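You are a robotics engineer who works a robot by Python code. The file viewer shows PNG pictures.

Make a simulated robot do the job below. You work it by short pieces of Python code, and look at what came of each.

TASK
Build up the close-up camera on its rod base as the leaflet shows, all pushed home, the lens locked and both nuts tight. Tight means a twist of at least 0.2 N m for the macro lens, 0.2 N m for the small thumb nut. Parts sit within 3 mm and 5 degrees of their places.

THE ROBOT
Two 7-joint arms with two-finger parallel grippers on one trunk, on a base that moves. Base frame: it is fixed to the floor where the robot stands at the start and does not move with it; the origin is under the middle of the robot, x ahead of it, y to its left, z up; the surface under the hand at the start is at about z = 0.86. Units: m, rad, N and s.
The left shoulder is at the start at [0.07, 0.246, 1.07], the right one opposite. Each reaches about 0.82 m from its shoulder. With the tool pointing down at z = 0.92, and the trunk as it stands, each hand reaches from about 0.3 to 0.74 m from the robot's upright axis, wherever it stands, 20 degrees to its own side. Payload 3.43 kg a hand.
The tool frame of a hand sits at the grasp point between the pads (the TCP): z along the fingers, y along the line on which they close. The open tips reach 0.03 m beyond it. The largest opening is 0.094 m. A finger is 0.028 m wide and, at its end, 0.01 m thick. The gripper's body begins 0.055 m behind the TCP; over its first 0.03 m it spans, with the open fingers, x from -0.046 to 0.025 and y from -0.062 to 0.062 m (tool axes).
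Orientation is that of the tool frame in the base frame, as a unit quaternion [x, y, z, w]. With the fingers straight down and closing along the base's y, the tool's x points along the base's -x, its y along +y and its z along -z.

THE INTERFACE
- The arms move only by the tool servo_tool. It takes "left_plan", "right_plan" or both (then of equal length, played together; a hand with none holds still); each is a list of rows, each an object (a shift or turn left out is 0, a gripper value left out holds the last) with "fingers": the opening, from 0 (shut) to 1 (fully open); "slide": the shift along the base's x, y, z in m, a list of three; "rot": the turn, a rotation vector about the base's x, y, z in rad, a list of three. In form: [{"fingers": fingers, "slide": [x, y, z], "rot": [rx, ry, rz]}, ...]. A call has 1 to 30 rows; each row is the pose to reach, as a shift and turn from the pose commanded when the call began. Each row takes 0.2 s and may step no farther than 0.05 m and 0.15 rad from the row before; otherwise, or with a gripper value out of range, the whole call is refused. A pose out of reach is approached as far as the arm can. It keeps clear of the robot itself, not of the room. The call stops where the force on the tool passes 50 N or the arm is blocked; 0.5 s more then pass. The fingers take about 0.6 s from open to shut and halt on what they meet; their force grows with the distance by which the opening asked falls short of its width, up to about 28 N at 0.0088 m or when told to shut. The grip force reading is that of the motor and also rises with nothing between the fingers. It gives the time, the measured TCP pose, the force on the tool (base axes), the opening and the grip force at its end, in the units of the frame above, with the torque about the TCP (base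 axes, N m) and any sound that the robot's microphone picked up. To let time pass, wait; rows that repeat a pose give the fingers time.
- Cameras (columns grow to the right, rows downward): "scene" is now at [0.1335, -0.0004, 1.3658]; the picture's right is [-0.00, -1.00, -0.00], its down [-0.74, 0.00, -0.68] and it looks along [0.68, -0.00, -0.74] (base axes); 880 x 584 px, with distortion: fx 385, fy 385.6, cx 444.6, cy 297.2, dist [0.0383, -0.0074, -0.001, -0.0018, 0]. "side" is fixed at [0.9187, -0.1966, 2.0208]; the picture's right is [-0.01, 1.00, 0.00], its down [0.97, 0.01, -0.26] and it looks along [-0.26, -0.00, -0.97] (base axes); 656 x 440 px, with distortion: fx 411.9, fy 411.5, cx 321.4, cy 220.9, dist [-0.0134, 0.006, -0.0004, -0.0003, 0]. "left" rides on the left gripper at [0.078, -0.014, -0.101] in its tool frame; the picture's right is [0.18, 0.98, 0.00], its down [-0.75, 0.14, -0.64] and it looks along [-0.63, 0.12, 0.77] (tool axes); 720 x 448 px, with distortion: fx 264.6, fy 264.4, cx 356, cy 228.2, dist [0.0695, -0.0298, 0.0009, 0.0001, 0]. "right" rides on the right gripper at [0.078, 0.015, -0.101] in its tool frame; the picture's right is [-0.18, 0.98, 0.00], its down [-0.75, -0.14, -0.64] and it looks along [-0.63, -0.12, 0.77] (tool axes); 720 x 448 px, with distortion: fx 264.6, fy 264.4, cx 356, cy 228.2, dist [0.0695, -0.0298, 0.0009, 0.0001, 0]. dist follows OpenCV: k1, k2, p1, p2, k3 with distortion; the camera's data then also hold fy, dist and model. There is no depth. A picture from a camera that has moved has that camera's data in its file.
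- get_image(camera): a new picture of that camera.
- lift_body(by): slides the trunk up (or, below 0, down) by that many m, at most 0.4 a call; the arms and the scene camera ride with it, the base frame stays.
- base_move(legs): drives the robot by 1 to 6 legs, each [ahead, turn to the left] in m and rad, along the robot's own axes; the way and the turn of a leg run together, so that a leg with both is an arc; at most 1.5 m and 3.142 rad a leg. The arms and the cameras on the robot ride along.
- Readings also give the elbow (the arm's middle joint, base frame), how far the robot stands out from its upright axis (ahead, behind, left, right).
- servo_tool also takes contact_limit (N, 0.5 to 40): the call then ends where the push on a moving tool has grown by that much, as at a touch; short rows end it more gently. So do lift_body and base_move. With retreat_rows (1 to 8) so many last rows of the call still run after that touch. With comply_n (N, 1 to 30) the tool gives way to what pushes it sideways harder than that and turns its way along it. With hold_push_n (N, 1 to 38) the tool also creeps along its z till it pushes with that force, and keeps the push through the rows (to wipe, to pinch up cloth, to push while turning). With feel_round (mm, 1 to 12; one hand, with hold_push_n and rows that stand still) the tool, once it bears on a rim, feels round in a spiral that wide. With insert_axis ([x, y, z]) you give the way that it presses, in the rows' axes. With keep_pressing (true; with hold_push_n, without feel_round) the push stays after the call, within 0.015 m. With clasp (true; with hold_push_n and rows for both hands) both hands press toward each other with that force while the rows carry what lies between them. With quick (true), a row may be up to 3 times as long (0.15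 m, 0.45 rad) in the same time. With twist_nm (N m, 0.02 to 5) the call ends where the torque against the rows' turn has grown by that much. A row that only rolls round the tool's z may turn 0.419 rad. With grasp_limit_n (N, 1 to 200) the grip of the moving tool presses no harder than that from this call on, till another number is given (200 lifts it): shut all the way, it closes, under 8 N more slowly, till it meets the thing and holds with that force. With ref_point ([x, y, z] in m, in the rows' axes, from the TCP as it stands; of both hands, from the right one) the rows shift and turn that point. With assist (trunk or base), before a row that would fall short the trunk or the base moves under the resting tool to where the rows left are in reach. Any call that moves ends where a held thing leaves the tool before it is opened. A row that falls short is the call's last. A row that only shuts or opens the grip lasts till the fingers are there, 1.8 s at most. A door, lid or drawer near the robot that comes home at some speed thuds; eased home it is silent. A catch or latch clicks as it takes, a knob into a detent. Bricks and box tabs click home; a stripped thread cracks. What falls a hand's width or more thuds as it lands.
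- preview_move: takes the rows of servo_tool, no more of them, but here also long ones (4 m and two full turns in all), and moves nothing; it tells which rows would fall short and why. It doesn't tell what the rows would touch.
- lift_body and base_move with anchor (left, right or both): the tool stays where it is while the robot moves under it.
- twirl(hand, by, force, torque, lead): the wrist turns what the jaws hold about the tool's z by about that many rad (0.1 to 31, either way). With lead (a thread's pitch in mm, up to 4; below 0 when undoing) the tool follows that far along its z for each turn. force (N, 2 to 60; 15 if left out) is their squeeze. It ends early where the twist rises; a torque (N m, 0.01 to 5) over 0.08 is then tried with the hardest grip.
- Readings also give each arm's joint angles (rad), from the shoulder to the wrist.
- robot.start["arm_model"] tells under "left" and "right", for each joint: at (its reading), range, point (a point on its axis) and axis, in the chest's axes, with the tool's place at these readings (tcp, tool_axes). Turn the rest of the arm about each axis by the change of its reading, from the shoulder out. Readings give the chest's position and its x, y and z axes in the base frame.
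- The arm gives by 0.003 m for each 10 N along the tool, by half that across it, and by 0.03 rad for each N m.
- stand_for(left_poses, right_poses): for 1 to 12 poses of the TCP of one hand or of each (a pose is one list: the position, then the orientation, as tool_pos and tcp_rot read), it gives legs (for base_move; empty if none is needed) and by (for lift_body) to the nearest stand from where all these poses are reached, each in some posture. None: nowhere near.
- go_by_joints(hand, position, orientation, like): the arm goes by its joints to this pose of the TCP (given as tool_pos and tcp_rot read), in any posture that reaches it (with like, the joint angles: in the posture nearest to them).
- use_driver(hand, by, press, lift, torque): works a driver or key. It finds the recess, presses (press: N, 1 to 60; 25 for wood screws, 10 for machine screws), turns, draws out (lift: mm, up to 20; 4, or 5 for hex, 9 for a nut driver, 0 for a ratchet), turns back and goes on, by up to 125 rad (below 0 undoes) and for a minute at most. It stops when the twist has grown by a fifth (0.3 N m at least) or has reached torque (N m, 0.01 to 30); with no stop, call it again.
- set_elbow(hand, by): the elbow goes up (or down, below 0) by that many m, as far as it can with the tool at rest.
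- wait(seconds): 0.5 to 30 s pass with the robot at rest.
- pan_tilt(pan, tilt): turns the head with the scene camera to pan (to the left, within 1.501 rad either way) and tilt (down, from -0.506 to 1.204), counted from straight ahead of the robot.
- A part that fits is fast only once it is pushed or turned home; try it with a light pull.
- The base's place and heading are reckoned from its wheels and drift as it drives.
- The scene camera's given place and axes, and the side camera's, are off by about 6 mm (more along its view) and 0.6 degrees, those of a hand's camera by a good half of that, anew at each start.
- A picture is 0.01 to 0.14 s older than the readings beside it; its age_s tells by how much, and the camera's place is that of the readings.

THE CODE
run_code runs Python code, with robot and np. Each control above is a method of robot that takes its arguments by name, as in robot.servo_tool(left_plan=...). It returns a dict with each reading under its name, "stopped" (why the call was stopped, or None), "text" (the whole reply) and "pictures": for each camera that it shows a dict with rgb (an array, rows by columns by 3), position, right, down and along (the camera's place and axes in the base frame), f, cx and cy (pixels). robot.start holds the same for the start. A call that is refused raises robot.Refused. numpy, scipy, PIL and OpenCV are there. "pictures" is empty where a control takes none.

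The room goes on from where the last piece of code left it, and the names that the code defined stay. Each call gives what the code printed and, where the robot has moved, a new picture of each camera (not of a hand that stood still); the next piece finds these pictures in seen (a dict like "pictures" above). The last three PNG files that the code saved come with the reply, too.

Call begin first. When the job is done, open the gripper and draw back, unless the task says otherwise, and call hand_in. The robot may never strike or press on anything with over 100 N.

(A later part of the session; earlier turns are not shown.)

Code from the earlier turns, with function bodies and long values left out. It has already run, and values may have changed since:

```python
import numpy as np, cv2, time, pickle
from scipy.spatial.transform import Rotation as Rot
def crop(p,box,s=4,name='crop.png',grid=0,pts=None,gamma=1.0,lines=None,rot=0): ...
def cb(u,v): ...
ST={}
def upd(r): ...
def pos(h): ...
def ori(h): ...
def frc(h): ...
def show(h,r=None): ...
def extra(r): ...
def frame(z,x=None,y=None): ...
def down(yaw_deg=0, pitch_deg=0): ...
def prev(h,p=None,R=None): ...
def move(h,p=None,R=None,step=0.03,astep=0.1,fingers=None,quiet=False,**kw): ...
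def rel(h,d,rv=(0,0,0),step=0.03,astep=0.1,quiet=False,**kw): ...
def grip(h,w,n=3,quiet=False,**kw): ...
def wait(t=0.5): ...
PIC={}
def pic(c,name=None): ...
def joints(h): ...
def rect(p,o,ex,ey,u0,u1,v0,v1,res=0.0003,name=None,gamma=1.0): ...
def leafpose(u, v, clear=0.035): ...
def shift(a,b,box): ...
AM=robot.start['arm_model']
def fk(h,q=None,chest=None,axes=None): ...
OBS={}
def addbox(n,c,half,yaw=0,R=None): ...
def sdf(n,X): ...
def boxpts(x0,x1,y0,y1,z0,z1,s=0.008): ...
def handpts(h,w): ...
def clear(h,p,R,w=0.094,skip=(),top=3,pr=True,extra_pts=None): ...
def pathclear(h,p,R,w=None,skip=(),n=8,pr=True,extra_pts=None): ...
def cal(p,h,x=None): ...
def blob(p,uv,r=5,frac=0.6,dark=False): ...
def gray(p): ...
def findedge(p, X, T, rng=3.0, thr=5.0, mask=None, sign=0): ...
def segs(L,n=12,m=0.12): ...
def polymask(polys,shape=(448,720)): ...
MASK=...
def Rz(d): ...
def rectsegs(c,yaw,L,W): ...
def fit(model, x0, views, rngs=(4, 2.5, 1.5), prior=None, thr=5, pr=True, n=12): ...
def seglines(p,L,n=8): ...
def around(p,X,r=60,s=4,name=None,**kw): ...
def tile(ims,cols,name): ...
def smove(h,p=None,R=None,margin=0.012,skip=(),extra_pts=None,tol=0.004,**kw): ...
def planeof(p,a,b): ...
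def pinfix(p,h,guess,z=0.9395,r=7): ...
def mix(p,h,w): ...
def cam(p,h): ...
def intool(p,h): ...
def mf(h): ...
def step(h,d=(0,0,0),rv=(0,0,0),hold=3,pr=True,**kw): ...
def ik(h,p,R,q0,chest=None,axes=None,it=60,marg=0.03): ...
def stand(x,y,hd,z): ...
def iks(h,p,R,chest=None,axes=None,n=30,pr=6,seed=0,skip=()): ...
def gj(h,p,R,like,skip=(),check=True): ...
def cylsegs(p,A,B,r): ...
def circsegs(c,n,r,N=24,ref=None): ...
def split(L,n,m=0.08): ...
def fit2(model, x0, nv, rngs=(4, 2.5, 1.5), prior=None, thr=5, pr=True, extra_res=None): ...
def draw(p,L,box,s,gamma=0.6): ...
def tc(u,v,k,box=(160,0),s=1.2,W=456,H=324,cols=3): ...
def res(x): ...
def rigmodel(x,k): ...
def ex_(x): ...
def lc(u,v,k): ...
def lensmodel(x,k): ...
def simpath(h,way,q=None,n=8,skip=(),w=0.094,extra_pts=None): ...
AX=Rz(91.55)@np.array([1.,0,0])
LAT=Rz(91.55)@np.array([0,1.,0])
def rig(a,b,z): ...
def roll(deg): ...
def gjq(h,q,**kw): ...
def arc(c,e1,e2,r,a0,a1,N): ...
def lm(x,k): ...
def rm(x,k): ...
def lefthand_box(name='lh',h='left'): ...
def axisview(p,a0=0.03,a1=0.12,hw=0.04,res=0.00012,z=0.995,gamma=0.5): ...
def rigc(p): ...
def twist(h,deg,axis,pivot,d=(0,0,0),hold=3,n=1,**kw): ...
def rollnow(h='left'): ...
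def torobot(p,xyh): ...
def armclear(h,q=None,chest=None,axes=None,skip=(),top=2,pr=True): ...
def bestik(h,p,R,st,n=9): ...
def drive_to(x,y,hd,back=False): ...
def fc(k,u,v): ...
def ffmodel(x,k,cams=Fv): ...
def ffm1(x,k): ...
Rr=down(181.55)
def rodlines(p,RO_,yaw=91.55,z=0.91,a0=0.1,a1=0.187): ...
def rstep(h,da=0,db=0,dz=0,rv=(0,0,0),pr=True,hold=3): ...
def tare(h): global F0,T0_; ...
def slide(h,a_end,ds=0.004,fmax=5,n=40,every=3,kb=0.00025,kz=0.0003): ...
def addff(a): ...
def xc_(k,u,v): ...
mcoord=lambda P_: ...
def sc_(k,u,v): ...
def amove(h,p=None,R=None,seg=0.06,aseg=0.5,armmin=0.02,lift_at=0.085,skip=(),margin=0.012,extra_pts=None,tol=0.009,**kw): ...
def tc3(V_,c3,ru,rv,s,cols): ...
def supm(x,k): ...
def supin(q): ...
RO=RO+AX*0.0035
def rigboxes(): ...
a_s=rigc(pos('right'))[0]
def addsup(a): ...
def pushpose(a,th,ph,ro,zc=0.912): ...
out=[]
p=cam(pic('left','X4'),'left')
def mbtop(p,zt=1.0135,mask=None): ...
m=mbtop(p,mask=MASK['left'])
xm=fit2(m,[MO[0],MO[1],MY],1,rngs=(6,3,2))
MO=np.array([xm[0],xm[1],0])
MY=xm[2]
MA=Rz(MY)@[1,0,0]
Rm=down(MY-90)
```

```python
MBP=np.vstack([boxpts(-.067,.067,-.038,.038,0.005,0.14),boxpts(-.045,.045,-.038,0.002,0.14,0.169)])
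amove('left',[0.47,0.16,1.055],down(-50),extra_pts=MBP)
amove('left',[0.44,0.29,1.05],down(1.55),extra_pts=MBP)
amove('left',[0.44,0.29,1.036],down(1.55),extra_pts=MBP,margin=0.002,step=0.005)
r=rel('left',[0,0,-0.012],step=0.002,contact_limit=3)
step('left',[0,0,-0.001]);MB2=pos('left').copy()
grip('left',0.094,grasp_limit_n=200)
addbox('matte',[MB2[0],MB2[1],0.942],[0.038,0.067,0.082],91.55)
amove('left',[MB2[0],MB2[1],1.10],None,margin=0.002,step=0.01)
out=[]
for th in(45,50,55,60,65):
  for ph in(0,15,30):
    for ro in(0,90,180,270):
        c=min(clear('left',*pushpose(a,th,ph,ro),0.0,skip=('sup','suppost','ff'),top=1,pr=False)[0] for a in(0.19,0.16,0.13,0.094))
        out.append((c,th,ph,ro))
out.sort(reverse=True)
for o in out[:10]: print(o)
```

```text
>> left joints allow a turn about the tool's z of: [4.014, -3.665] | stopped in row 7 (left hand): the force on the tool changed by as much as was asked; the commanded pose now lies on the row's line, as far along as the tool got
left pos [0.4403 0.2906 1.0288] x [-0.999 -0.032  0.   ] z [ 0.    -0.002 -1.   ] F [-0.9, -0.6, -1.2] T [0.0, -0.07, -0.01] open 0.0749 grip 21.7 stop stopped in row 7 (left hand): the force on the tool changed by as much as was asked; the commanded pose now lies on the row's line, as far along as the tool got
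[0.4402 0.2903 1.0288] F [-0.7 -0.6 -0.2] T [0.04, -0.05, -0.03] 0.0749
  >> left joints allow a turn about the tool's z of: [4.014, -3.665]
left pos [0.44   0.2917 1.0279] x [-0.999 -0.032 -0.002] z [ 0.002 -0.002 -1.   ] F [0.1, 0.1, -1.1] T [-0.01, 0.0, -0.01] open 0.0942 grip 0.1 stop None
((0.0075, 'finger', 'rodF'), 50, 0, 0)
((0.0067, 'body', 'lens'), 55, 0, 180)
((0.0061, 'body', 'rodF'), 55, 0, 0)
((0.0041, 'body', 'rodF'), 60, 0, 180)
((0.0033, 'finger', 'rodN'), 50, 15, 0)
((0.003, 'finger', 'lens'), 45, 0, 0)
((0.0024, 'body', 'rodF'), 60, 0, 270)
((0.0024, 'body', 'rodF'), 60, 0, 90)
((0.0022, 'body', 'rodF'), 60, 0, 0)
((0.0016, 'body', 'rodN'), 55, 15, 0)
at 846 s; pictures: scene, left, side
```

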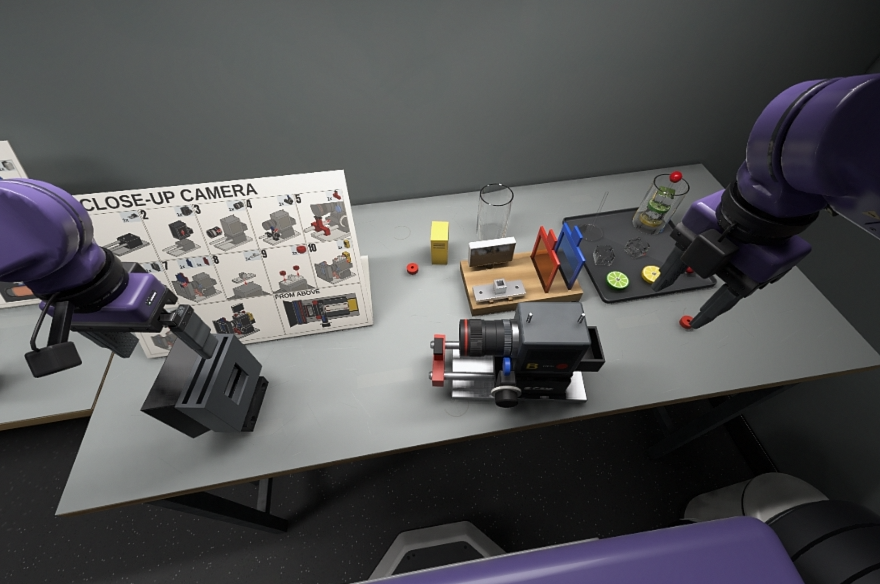

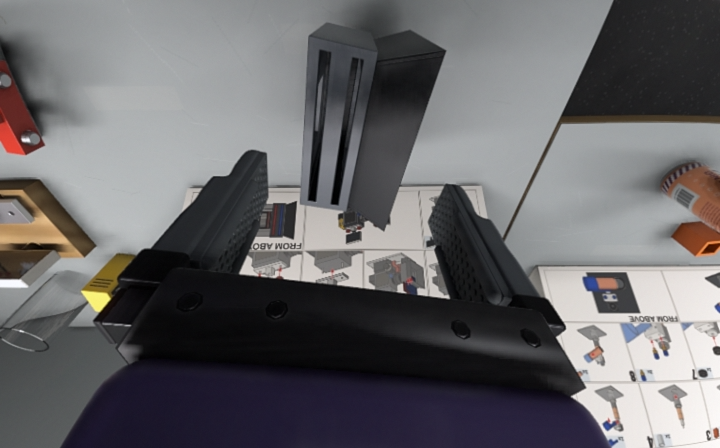

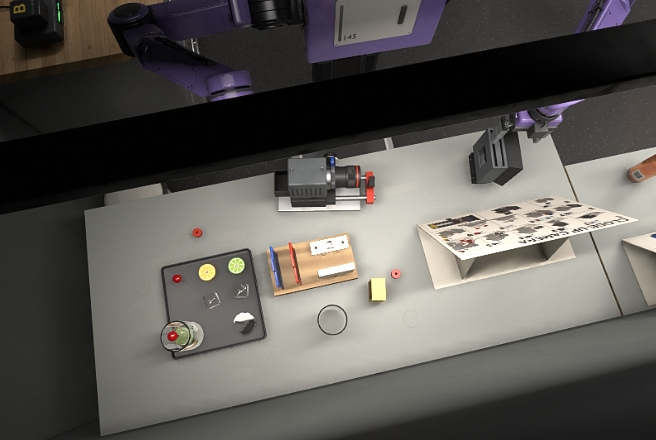

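```python
import inspect
import dis
for n,(c,hf,R) in OBS.items(): print(n,c.round(3),hf.round(3),round(np.degrees(np.arctan2(R[1,0],R[0,0])),1))
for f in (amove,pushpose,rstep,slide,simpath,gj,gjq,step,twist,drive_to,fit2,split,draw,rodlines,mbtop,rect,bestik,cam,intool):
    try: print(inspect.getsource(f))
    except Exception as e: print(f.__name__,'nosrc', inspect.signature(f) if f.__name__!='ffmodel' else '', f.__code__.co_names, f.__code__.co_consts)
show('left');show('right');joints('left');joints('right')
print(RO,AX,LAT)
```

```text
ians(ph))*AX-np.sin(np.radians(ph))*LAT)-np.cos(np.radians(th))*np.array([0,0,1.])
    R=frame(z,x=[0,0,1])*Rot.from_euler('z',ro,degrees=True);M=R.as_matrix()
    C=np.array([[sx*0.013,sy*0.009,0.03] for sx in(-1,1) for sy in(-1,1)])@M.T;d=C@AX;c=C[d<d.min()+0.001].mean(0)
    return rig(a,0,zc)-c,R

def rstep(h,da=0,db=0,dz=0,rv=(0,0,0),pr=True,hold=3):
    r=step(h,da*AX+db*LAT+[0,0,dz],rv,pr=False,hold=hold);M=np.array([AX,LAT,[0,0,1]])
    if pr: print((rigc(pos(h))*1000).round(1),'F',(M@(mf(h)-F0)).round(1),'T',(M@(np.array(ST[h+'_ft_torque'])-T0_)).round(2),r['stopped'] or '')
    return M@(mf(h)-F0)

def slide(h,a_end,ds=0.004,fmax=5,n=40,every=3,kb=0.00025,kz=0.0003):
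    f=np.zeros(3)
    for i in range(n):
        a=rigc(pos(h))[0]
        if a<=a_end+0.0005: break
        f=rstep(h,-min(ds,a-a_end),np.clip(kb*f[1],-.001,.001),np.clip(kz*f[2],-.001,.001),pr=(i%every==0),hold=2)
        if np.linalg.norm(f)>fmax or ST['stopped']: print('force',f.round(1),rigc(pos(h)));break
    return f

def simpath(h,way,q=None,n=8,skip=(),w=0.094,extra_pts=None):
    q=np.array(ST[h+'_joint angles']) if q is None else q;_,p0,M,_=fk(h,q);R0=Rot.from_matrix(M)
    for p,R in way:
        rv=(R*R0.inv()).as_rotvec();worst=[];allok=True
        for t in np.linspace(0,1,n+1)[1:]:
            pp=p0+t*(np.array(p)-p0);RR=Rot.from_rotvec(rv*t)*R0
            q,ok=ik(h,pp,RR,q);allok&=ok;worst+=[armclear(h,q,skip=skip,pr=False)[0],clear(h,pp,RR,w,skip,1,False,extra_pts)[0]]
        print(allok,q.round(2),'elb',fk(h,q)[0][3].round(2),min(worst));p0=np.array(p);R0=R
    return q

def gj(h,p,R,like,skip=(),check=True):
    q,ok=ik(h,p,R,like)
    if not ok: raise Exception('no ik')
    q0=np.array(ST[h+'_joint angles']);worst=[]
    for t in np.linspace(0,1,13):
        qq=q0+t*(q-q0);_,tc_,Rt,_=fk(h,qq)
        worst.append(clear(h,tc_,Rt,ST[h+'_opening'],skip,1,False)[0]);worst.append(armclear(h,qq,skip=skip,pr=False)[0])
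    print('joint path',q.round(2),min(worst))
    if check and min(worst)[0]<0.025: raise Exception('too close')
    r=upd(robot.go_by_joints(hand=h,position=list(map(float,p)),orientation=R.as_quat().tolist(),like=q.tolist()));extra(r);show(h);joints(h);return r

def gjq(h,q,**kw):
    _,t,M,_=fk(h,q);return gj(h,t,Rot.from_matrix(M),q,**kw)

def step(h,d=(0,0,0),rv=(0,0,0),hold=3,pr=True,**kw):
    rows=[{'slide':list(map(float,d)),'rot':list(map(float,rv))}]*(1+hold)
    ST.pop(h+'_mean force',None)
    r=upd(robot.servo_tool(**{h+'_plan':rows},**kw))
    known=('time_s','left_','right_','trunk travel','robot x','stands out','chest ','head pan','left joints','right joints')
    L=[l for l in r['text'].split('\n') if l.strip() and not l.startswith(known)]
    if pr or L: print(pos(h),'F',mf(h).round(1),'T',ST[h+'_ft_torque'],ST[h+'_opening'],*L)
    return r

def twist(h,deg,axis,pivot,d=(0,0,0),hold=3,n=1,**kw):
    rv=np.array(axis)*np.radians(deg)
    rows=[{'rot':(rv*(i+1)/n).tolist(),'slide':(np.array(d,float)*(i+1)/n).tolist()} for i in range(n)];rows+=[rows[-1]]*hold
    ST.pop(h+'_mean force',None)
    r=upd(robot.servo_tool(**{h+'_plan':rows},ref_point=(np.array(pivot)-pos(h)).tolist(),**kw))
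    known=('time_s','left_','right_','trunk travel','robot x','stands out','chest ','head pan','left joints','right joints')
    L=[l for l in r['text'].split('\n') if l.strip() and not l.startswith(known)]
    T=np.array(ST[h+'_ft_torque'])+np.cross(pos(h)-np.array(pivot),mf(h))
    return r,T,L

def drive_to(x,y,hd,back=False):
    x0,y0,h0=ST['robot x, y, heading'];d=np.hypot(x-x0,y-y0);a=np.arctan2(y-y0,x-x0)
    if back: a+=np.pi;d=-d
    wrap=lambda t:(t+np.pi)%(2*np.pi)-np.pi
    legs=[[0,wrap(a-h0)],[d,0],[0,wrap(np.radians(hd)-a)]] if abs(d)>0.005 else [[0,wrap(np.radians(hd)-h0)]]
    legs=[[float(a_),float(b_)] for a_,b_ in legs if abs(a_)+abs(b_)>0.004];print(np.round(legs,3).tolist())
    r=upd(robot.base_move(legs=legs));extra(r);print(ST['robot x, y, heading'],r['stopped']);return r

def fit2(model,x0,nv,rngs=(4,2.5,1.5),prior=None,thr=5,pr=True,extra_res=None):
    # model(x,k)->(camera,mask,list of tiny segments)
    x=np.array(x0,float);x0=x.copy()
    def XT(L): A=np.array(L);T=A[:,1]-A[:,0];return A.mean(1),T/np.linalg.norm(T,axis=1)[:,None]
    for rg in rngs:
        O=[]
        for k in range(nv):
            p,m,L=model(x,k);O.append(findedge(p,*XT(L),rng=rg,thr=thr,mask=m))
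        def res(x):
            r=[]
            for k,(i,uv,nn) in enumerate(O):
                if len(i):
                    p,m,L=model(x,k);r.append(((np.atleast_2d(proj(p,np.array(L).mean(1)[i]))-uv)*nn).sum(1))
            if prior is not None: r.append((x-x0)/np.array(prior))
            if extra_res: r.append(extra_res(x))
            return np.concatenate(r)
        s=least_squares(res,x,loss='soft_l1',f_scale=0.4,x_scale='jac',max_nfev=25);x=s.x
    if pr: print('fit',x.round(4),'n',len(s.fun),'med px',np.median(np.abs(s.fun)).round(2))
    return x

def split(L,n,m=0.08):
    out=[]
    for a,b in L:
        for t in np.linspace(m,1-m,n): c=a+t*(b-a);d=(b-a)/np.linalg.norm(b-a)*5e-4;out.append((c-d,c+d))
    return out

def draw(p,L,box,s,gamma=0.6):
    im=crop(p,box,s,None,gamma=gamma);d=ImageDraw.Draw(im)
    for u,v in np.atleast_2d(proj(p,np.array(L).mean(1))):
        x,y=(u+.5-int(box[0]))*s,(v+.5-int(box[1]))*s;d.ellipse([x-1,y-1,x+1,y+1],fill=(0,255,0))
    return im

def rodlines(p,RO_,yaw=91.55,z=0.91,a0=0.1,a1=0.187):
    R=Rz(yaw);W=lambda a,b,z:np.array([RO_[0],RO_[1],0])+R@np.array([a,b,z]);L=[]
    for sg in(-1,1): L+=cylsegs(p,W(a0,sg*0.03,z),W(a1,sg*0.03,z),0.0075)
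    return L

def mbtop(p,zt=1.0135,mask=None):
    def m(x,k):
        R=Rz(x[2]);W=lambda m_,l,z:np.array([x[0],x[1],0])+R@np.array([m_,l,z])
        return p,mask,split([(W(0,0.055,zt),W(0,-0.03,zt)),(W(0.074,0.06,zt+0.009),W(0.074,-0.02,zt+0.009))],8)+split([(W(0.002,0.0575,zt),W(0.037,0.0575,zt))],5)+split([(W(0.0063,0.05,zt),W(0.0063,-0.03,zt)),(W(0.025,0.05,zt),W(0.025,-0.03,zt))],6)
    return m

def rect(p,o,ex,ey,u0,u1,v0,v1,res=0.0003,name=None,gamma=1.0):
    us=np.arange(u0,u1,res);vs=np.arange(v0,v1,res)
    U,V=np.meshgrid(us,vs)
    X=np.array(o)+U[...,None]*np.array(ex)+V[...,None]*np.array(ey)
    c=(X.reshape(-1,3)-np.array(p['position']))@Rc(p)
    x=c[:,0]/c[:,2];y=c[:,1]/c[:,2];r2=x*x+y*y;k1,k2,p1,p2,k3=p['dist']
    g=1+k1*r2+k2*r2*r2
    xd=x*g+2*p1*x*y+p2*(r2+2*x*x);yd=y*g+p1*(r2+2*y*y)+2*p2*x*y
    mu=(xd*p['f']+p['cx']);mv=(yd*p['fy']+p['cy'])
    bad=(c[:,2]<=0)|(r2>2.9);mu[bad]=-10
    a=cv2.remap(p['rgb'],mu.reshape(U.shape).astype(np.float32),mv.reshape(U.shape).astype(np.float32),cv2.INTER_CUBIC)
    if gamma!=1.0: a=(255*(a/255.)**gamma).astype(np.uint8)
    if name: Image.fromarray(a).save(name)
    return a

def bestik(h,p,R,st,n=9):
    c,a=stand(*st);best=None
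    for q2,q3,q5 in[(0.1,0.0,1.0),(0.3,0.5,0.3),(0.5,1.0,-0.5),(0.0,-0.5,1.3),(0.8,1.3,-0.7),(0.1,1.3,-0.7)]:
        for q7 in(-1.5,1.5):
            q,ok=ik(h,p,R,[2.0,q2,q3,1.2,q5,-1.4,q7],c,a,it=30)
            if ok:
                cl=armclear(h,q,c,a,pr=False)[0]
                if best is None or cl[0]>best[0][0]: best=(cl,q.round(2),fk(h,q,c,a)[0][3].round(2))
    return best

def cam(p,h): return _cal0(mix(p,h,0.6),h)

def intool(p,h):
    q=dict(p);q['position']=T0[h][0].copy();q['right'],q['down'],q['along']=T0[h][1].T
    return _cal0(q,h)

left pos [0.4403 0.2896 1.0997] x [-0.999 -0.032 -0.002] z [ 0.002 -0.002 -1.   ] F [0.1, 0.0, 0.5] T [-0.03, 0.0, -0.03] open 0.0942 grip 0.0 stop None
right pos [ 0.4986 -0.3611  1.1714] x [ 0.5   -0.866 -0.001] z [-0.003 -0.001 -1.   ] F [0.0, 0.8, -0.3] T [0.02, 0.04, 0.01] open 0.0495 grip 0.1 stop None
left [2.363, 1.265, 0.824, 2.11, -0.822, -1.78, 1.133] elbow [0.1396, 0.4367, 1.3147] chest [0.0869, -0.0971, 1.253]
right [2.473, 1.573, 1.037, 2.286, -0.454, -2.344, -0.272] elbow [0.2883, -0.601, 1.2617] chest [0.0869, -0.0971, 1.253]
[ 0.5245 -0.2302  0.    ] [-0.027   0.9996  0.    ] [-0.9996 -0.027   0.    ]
at 846 s; pictures: none, as the robot has not moved
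```

```python
for n,(c,hf,R) in OBS.items(): print(n,c.round(3),hf.round(3),round(np.degrees(np.arctan2(R[1,0],R[0,0])),1))
p=pic('scene');crop(p,(0,0,880,584),1.5,'a.png',gamma=0.8)
p=pic('side');crop(p,(0,0,656,440),2,'b.png',gamma=0.8)
```

```text
table [0.601 0.453 0.83 ] [0.31 1.5  0.03] 12.2
wall [1.054 0.    1.3  ] [0.04 1.5  1.  ] 12.2
leaflet [0.647 0.301 0.994] [0.214 0.153 0.005] -77.5
leafstand [0.683 0.31  0.91 ] [0.075 0.21  0.05 ] 12.2
block [ 0.525 -0.23   0.9  ] [0.05  0.045 0.031] 91.6
plate [ 0.524 -0.205  0.865] [0.118 0.058 0.006] 91.6
rack [ 0.736 -0.226  0.93 ] [0.068 0.122 0.07 ] 12.2
glass [ 0.891 -0.169  0.92 ] [0.043 0.043 0.065] 0.0
tray [ 0.842 -0.497  0.875] [0.13 0.13 0.02] 12.2
drink [ 0.9  -0.6   0.95] [0.05 0.05 0.09] 0.0
stirrer [ 0.897 -0.407  0.935] [0.03 0.03 0.07] 0.0
bar [0.71 0.   1.72] [0.05  1.    0.035] 12.2
body [ 0.525 -0.23   0.988] [0.05  0.04  0.058] 91.6
pocket [ 0.526 -0.3    0.97 ] [0.02  0.032 0.03 ] 91.6
mount [ 0.523 -0.175  0.995] [0.006 0.032 0.032] 91.6
studF [ 0.523 -0.192  1.055] [0.003 0.003 0.011] 91.6
studR [ 0.526 -0.268  1.055] [0.003 0.003 0.011] 91.6
lens [ 0.522 -0.132  0.995] [0.04  0.031 0.031] 91.6
ff [ 0.523 -0.169  0.91 ] [0.013 0.045 0.014] 91.6
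ffpost [ 0.467 -0.17   0.936] [0.013 0.012 0.04 ] 91.6
ffring [ 0.451 -0.171  0.943] [0.024 0.002 0.024] 91.6
ffgear [ 0.476 -0.166  0.989] [0.005 0.014 0.014] 91.6
ffknob [ 0.442 -0.171  0.943] [0.018 0.007 0.018] 91.6
leaffoot [0.662 0.312 0.861] [0.093 0.21  0.003] 12.2
brace [0.715 0.196 0.975] [0.124 0.005 0.02 ] -167.8
nut2 [0.761 0.019 0.868] [0.013 0.013 0.009] 0.0
batt [ 0.809 -0.04   0.902] [0.028 0.018 0.042] 1.6
rodN [ 0.491 -0.113  0.91 ] [0.069 0.008 0.008] 91.6
rodF [ 0.551 -0.111  0.91 ] [0.069 0.008 0.008] 91.6
sup [ 0.52  -0.059  0.91 ] [0.01  0.045 0.013] 91.6
suppost [ 0.52  -0.059  0.943] [0.008 0.015 0.021] 91.6
matte [0.44  0.29  0.942] [0.038 0.067 0.082] 91.6
at 846 s; pictures: a.png, b.png
```

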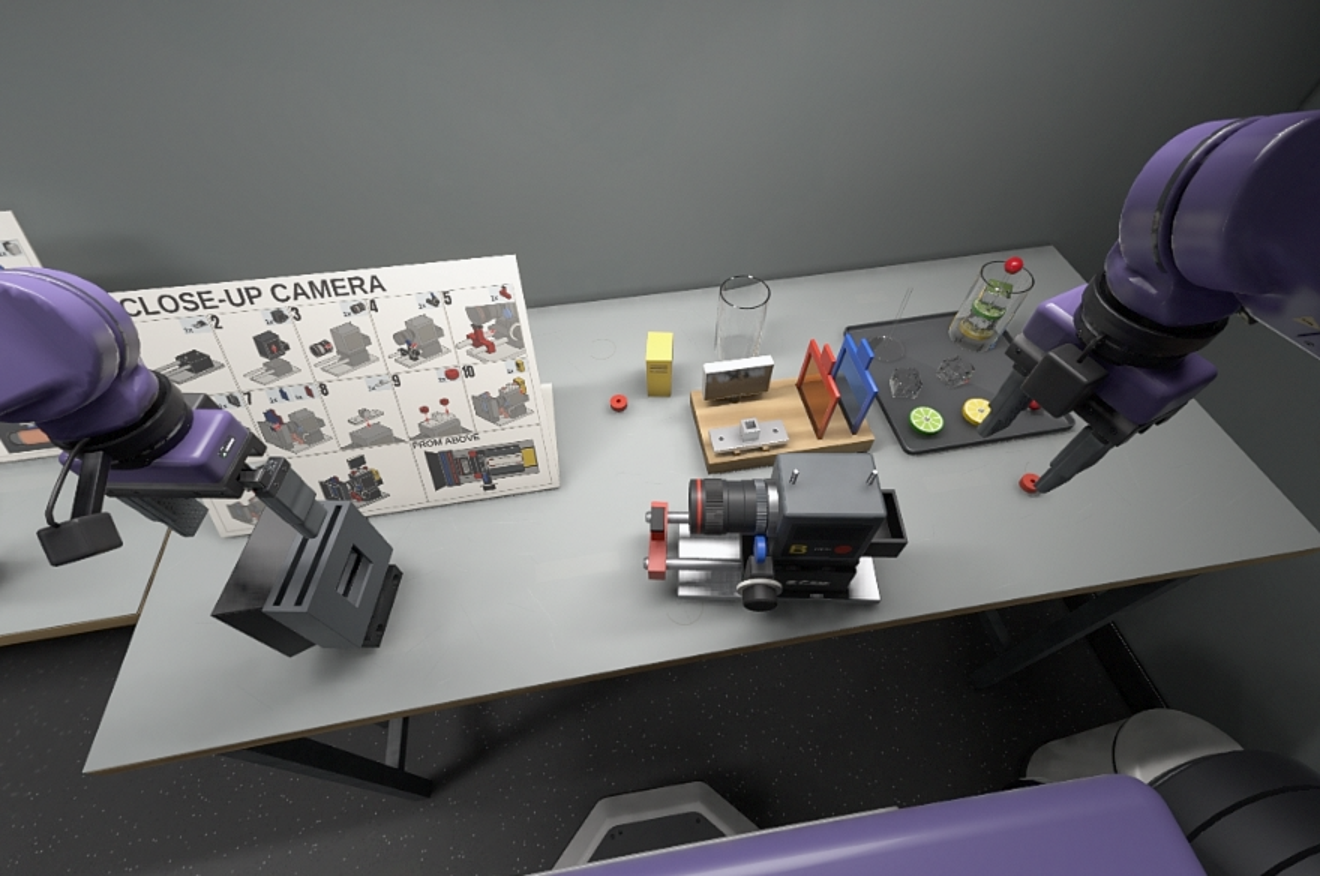

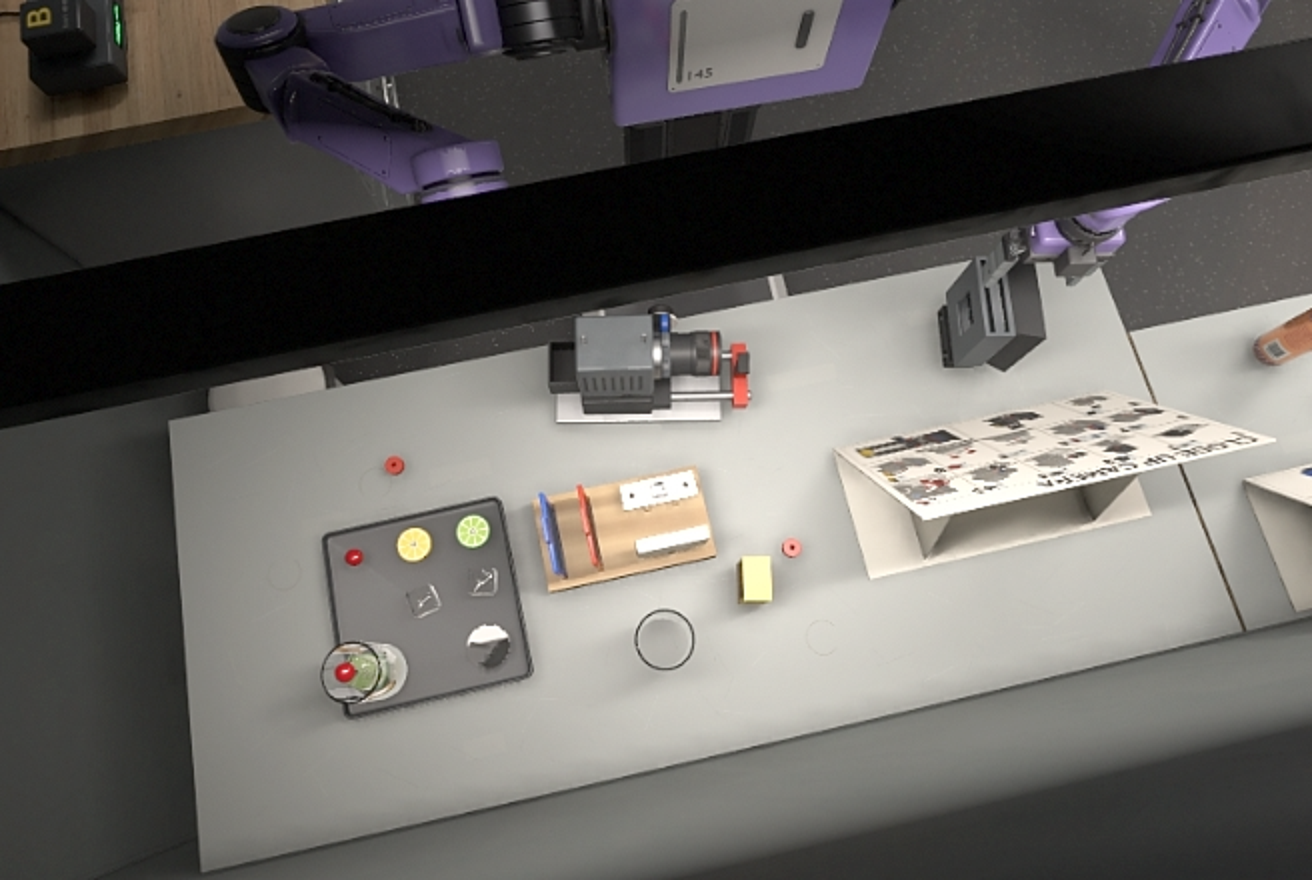

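```python
print(AM['left']['range'])
sk=('sup','suppost','ff')
for th,ph,ro in[(50,0,0),(55,0,0),(55,0,180),(50,10,0),(50,15,0)]:
    print(th,ph,ro)
    p0,R=pushpose(0.20,th,ph,ro);p1,_=pushpose(0.092,th,ph,ro)
    print(p0.round(3),p1.round(3),R.as_matrix()[:,0].round(2))
    simpath('left',[(np.array([0.46,0.15,1.15]),down(1.55)),(p0+[0,0.03,0.12],R),(p0,R),(p1,R)],skip=sk,w=0.0)
```

```text
[[-1.15192, 2.96706], [-0.40143, 2.56563], [-2.56563, 2.56563], [0.03491, 2.51327], [-2.86234, 2.86234], [-2.86234, 2.86234], [-3.00197, 3.00197]]
50 0 0
[0.518 0.001 0.921] [ 0.521 -0.107  0.921] [ 0.02 -0.64  0.77]
True [ 2.37  0.83  0.98  2.1  -0.61 -1.64  1.38] elb [0.22 0.38 1.39] (0.0529, 'finger', 'matte')
True [ 1.9   0.74  0.92  1.87 -0.24 -0.74  1.91] elb [0.29 0.38 1.31] (0.0907, 'body', 'brace')
True [ 1.57  0.59  0.96  1.69 -0.3  -0.57  1.7 ] elb [0.33 0.35 1.24] (0.0176, 'finger', 'rodF')
True [ 1.57  0.29  0.96  1.61 -0.31 -0.4   1.8 ] elb [0.37 0.27 1.24] (0.0067, 'cam', 'lens')
55 0 0
[0.518 0.002 0.919] [ 0.521 -0.106  0.919] [ 0.02 -0.57  0.82]
True [ 2.37  0.83  0.98  2.1  -0.61 -1.64  1.38] elb [0.22 0.38 1.39] (0.0529, 'finger', 'matte')
True [ 1.83  0.77  0.96  1.86 -0.16 -0.75  1.79] elb [0.28 0.38 1.29] (0.0854, 'body', 'brace')
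True [ 1.5   0.62  1.01  1.66 -0.19 -0.62  1.57] elb [0.32 0.35 1.22] (0.0176, 'finger', 'rodF')
True [ 1.48  0.33  1.02  1.58 -0.21 -0.42  1.64] elb [0.37 0.28 1.21] (0.0042, 'body', 'rodF')
55 0 180
[0.518 0.002 0.919] [ 0.521 -0.106  0.919] [-0.02  0.57 -0.82]
True [ 2.37  0.83  0.98  2.1  -0.61 -1.64  1.38] elb [0.22 0.38 1.39] (0.0529, 'finger', 'matte')
True [ 1.38  0.89  1.5   1.86 -0.62 -0.95 -0.94] elb [0.26 0.4  1.21] (0.0521, 'cam', 'matte')
True [ 1.15  0.72  1.46  1.66 -0.71 -0.8  -1.17] elb [0.28 0.37 1.15] (0.0036, 'fore2', 'matte')
True [ 1.2   0.44  1.37  1.59 -0.86 -0.61 -1.  ] elb [0.33 0.3  1.15] (0.0047, 'body', 'lens')
50 10 0
[0.522 0.002 0.921] [ 0.525 -0.106  0.921] [ 0.13 -0.63  0.77]
True [ 2.37  0.83  0.98  2.1  -0.61 -1.64  1.38] elb [0.22 0.38 1.39] (0.0529, 'finger', 'matte')
True [ 1.95  0.77  0.88  1.96 -0.37 -0.53  2.03] elb [0.28 0.38 1.32] (0.0914, 'finger', 'lens')
True [ 1.58  0.63  0.94  1.78 -0.44 -0.36  1.82] elb [0.32 0.36 1.24] (0.0161, 'finger', 'rodF')
True [ 1.61  0.29  0.91  1.69 -0.43 -0.16  1.93] elb [0.37 0.27 1.25] (0.0037, 'finger', 'rodF')
50 15 0
[0.519 0.002 0.921] [ 0.522 -0.106  0.921] [ 0.18 -0.62  0.77]
True [ 2.37  0.83  0.98  2.1  -0.61 -1.64  1.38] elb [0.22 0.38 1.39] (0.0529, 'finger', 'matte')
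True [ 1.99  0.78  0.83  2.03 -0.45 -0.42  2.11] elb [0.27 0.38 1.32] (0.0914, 'finger', 'lens')
True [ 1.6   0.64  0.91  1.84 -0.54 -0.23  1.92] elb [0.32 0.36 1.24] (0.0177, 'finger', 'rodF')
True [ 1.65  0.27  0.86  1.75 -0.5  -0.02  2.03] elb [0.37 0.27 1.26] (0.0033, 'finger', 'rodN')
at 846 s; pictures: none, as the robot has not moved
```

```python
for th in (51,52,53):
    p1,R=pushpose(0.092,th,0,0);clear('left',p1,R,0.0,sk)
TH=52
p0,R=pushpose(0.205,TH,0,0)
amove('left',[0.44,0.28,1.14])
grip('left',0.0,n=4)
amove('left',[0.47,0.14,1.14],down(1.55))
amove('left',p0+[0,0.03,0.11],R)
amove('left',p0+[0,0.0,0.02],R,margin=0.006,skip=('sup','suppost'),lift_at=0.05)
show('left');joints('left');armclear('left');clear('left',pos('left'),ori('left'),0.0)
```

```text
clear [(0.0075, 'finger', 'rodF'), (0.0075, 'finger', 'rodN'), (0.0083, 'cam', 'lens')]
clear [(0.0074, 'body', 'rodF'), (0.0074, 'body', 'rodN'), (0.0075, 'finger', 'rodF')]
clear [(0.0061, 'body', 'rodF'), (0.0061, 'body', 'rodN'), (0.0075, 'finger', 'rodF')]
  >> left joints allow a turn about the tool's z of: [4.363, -2.443]
left pos [0.4405 0.2798 1.1399] x [-0.999 -0.032 -0.002] z [ 0.002 -0.002 -1.   ] F [-1.0, -0.4, 0.2] T [-0.02, 0.0, -0.02] open 0.0 grip 19.2 stop None
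left pos [0.5171 0.0073 0.9411] x [ 0.017 -0.62   0.784] z [ 0.021 -0.784 -0.621] F [-0.9, -0.1, -0.5] T [-0.01, -0.03, 0.02] open 0.0 grip 19.7 stop None
left [1.604, 0.63, 0.963, 1.723, -0.258, -0.609, 1.686] elbow [0.3157, 0.3546, 1.2441] chest [0.0865, -0.0974, 1.2549]
arm clear [(0.0483, 'fore2', 'matte'), (0.0495, 'wrist', 'matte')]
clear [(0.0263, 'finger', 'suppost'), (0.0266, 'finger', 'sup'), (0.0269, 'finger', 'rodN')]
at 861 s; pictures: scene, left, side
```

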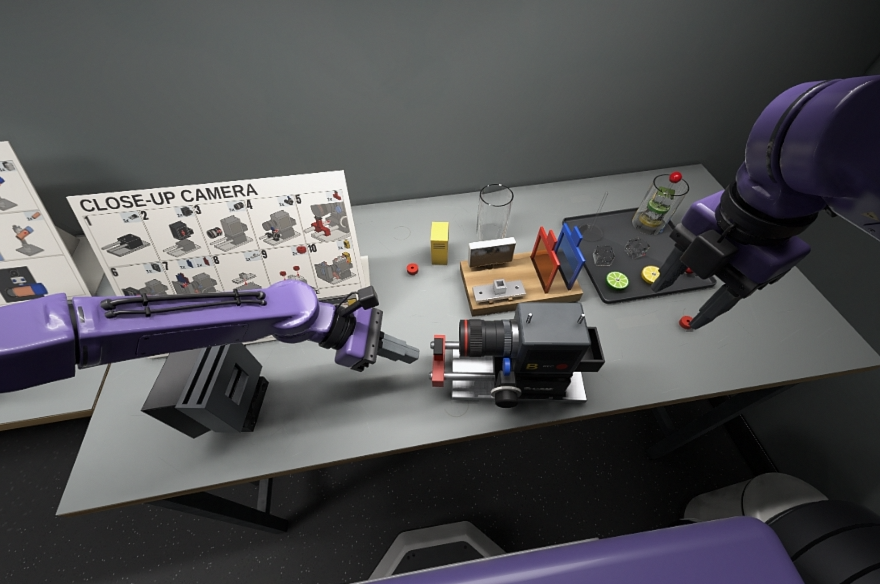

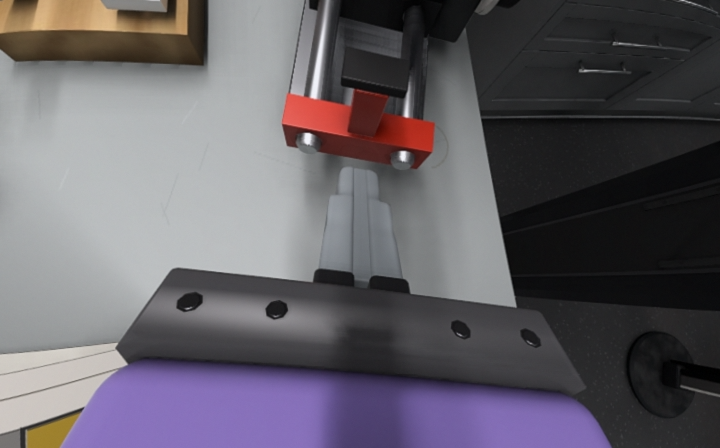

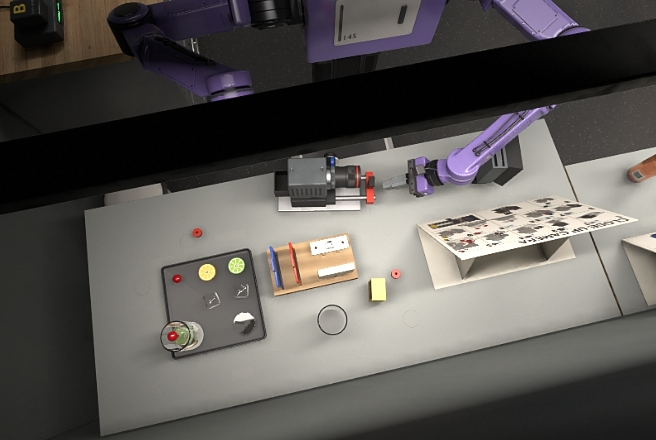

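```python
p=cam(pic('left','sp0'),'left')
L=split(rodlines(p,RO,a0=0.09,a1=0.15),8)+circsegs(rig(0.187,0.03,0.91),AX,0.006)+circsegs(rig(0.187,-0.03,0.91),AX,0.006)
draw(p,L,(260,0,460,200),5).save('a.png')
pa,R=pushpose(0.195,TH,0,0)
move('left',pa,R,step=0.01,contact_limit=4,tol=0.009)
tare('left')
print(rigc(pos('left')),armclear('left'))
```

```text
>> left joints allow a turn about the tool's z of: [5.411, -2.094]
left pos [ 0.5191 -0.0043  0.9186] x [ 0.016 -0.614  0.789] z [ 0.019 -0.789 -0.614] F [-0.6, 0.4, -0.2] T [0.01, -0.02, 0.01] open 0.0 grip 19.1 stop None
tare [ 0.05 -0.19  0.02] [ 0.02 -0.01  0.01]
arm clear [(0.0386, 'fore2', 'matte'), (0.0539, 'wrist', 'matte')]
[ 0.2262 -0.0007  0.9187] [(0.0386, 'fore2', 'matte'), (0.0539, 'wrist', 'matte')]
at 864 s; pictures: scene, left, side, a.png
```

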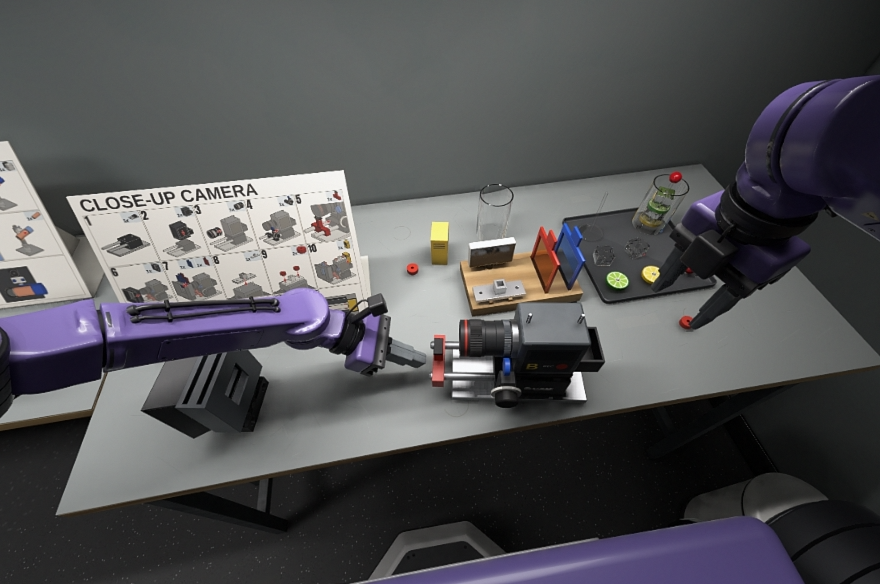

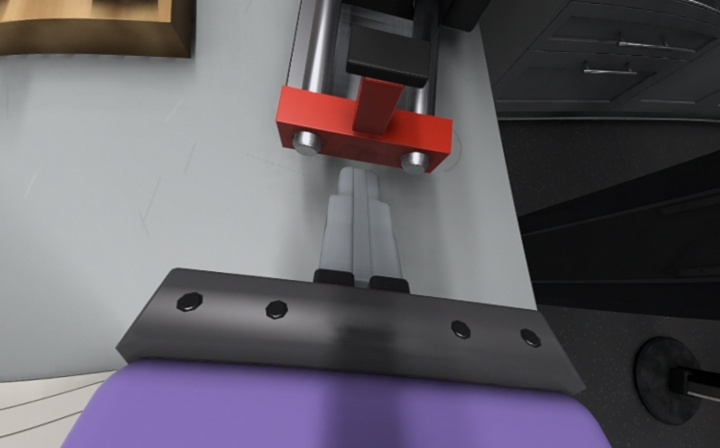

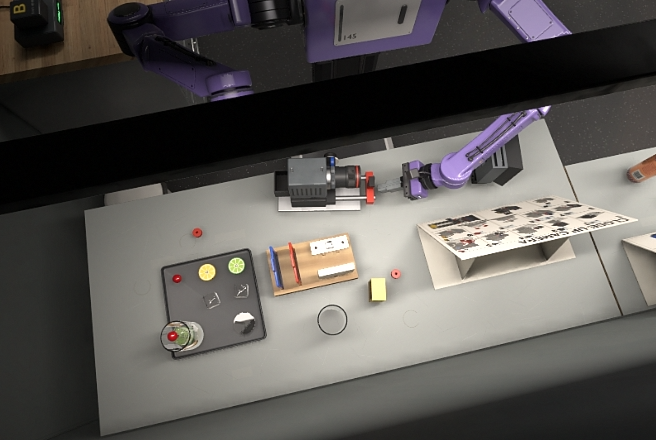

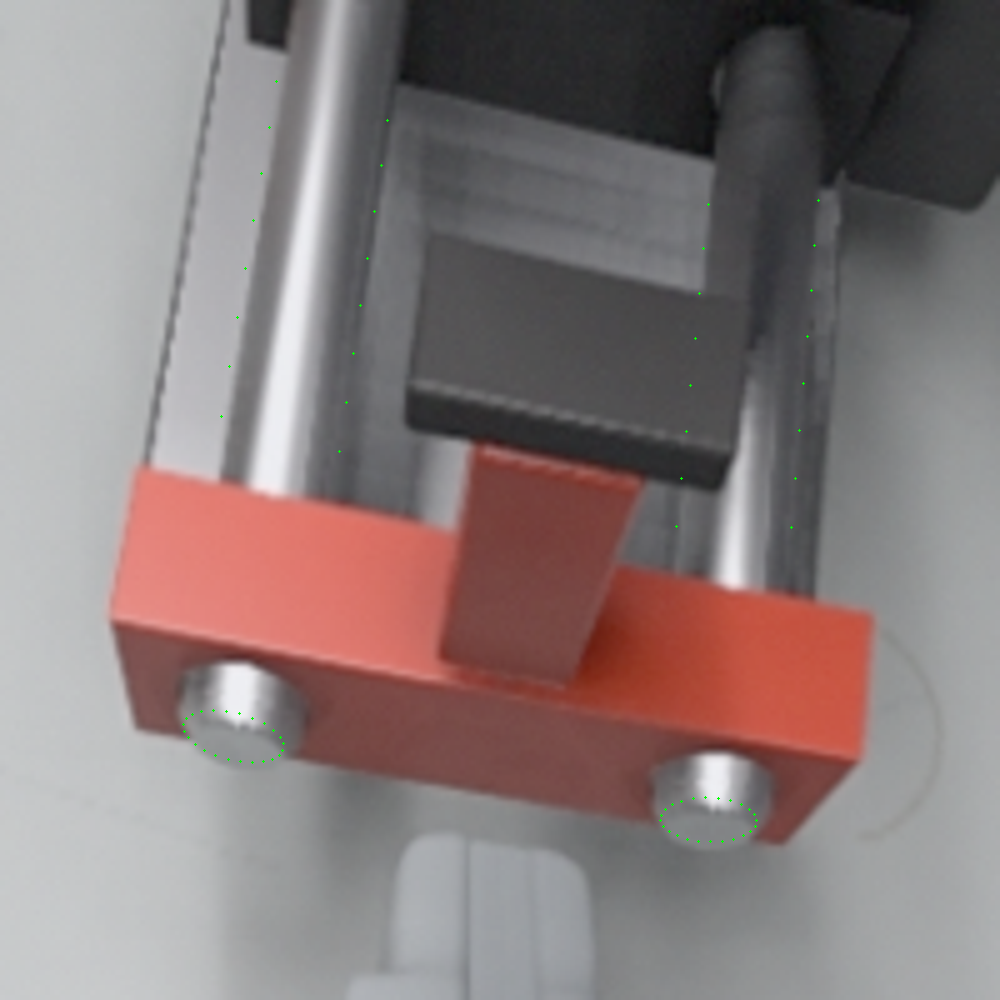

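```python
upd(robot.set_elbow(hand='left',by=0.03));joints('left')
print(rigc(pos('left')))
def slide2(h,a_end,b,z,ds=0.004,fmax=4,n=40,every=2):
    f=np.zeros(3)
    for i in range(n):
        c=rigc(pos(h))
        if c[0]<=a_end+0.0005: break
        f=rstep(h,-min(ds,c[0]-a_end),np.clip(0.5*(b-c[1]),-.001,.001),np.clip(0.5*(z-c[2]),-.001,.001),pr=(i%every==0),hold=2)
        if np.linalg.norm(f)>fmax or ST['stopped']: print('force',f.round(1),rigc(pos(h)));break
    return f
tare('left')
slide2('left',0.178,0.0005,0.9195)
armclear('left');clear('left',pos('left'),ori('left'),0.0,sk)
```

```text
left [1.628, 0.524, 0.85, 1.663, -0.003, -0.56, 1.45] elbow [0.3369, 0.3329, 1.2541] chest [0.0873, -0.0973, 1.2545]
[ 0.2263 -0.0007  0.9187]
tare [ 0.05  0.06 -0.12] [0.013 0.003 0.017]
[222.8  -0.6 920. ] F [-0.6  0.   0.4] T [-0.01  0.01 -0.04] 
[215.1   0.1 919.2] F [-0.5  0.   0.1] T [ 0.01  0.02 -0.05] 
[207.2   2.  920.3] F [-0.4 -0.   0.3] T [-0.02  0.01 -0.03] 
[198.8   0.9 920. ] F [-0.  -0.1  0.7] T [-0.    0.03 -0.02] 
[189.2   0.3 918.7] F [-0.1  0.1  0.4] T [ 0.01 -0.01 -0.03] 
[182.6  -0.8 918.5] F [ 0.4 -0.4  0.6] T [ 0.05  0.04 -0.05] 
arm clear [(0.0734, 'fore2', 'matte'), (0.0972, 'wrist', 'leafstand')]
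clear [(0.0074, 'finger', 'rodF'), (0.0076, 'finger', 'rodN'), (0.0265, 'finger', 'plate')]
at 877 s; pictures: scene, left, side
```

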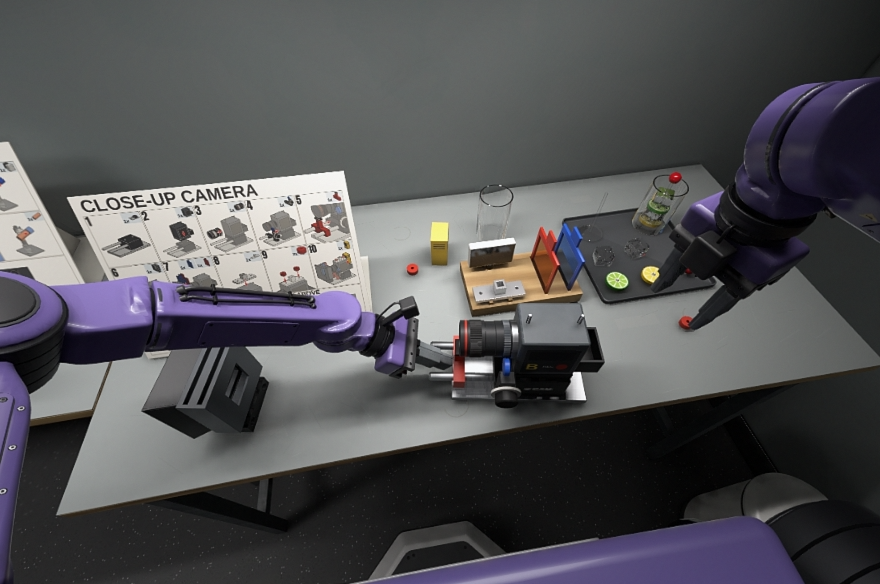

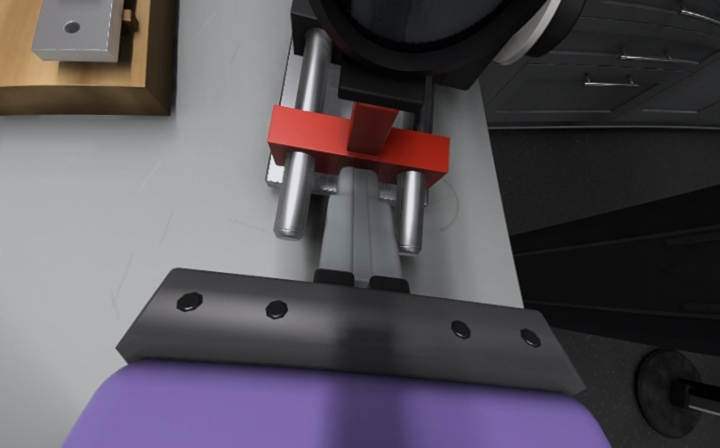

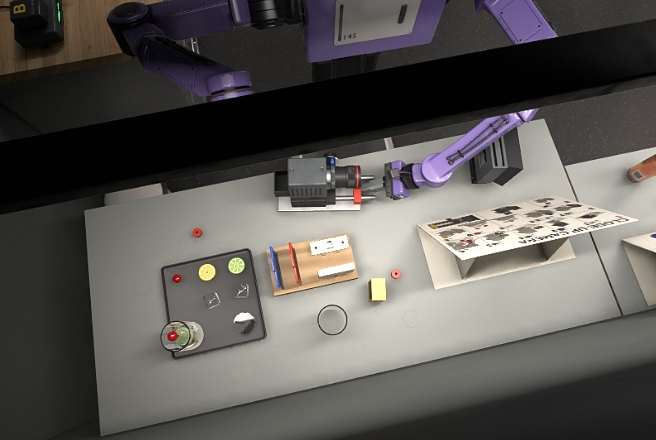

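```python
slide2('left',0.142,0.0005,0.9195,ds=0.003,fmax=3.5)
armclear('left');clear('left',pos('left'),ori('left'),0.0,sk)
p=pic('scene');around(p,rig(0.13,0,0.97),(80,60),7,'a.png',gamma=0.7)
p=pic('side');around(p,rig(0.13,0,0.97),(60,45),9,'b.png',gamma=0.7)
```

```text
[174.3   0.4 919.7] F [ 0.3 -0.3  0.4] T [-0.02  0.06 -0.06] 
[169.3   1.  920.4] F [-0.2 -0.7  0.2] T [-0.01  0.02  0.01] 
[162.1   2.1 920.1] F [ 0.1 -0.   0.7] T [-0.03  0.02  0.  ] 
[157.2   0.2 919.6] F [0.1 0.3 0.4] T [ 0.01  0.02 -0.05] 
[149.9   2.  918.2] F [ 0.2 -0.1  0.3] T [0.03 0.04 0.  ] 
[145.7  -1.2 920.4] F [-0.  -0.2  0.5] T [ 0.02  0.   -0.02] 
arm clear [(0.0792, 'wrist', 'suppost'), (0.0922, 'fore2', 'suppost')]
clear [(0.0065, 'finger', 'rodN'), (0.0084, 'finger', 'rodF'), (0.0185, 'finger', 'plate')]
at 885 s; pictures: scene, left, side, a.png, b.png
```

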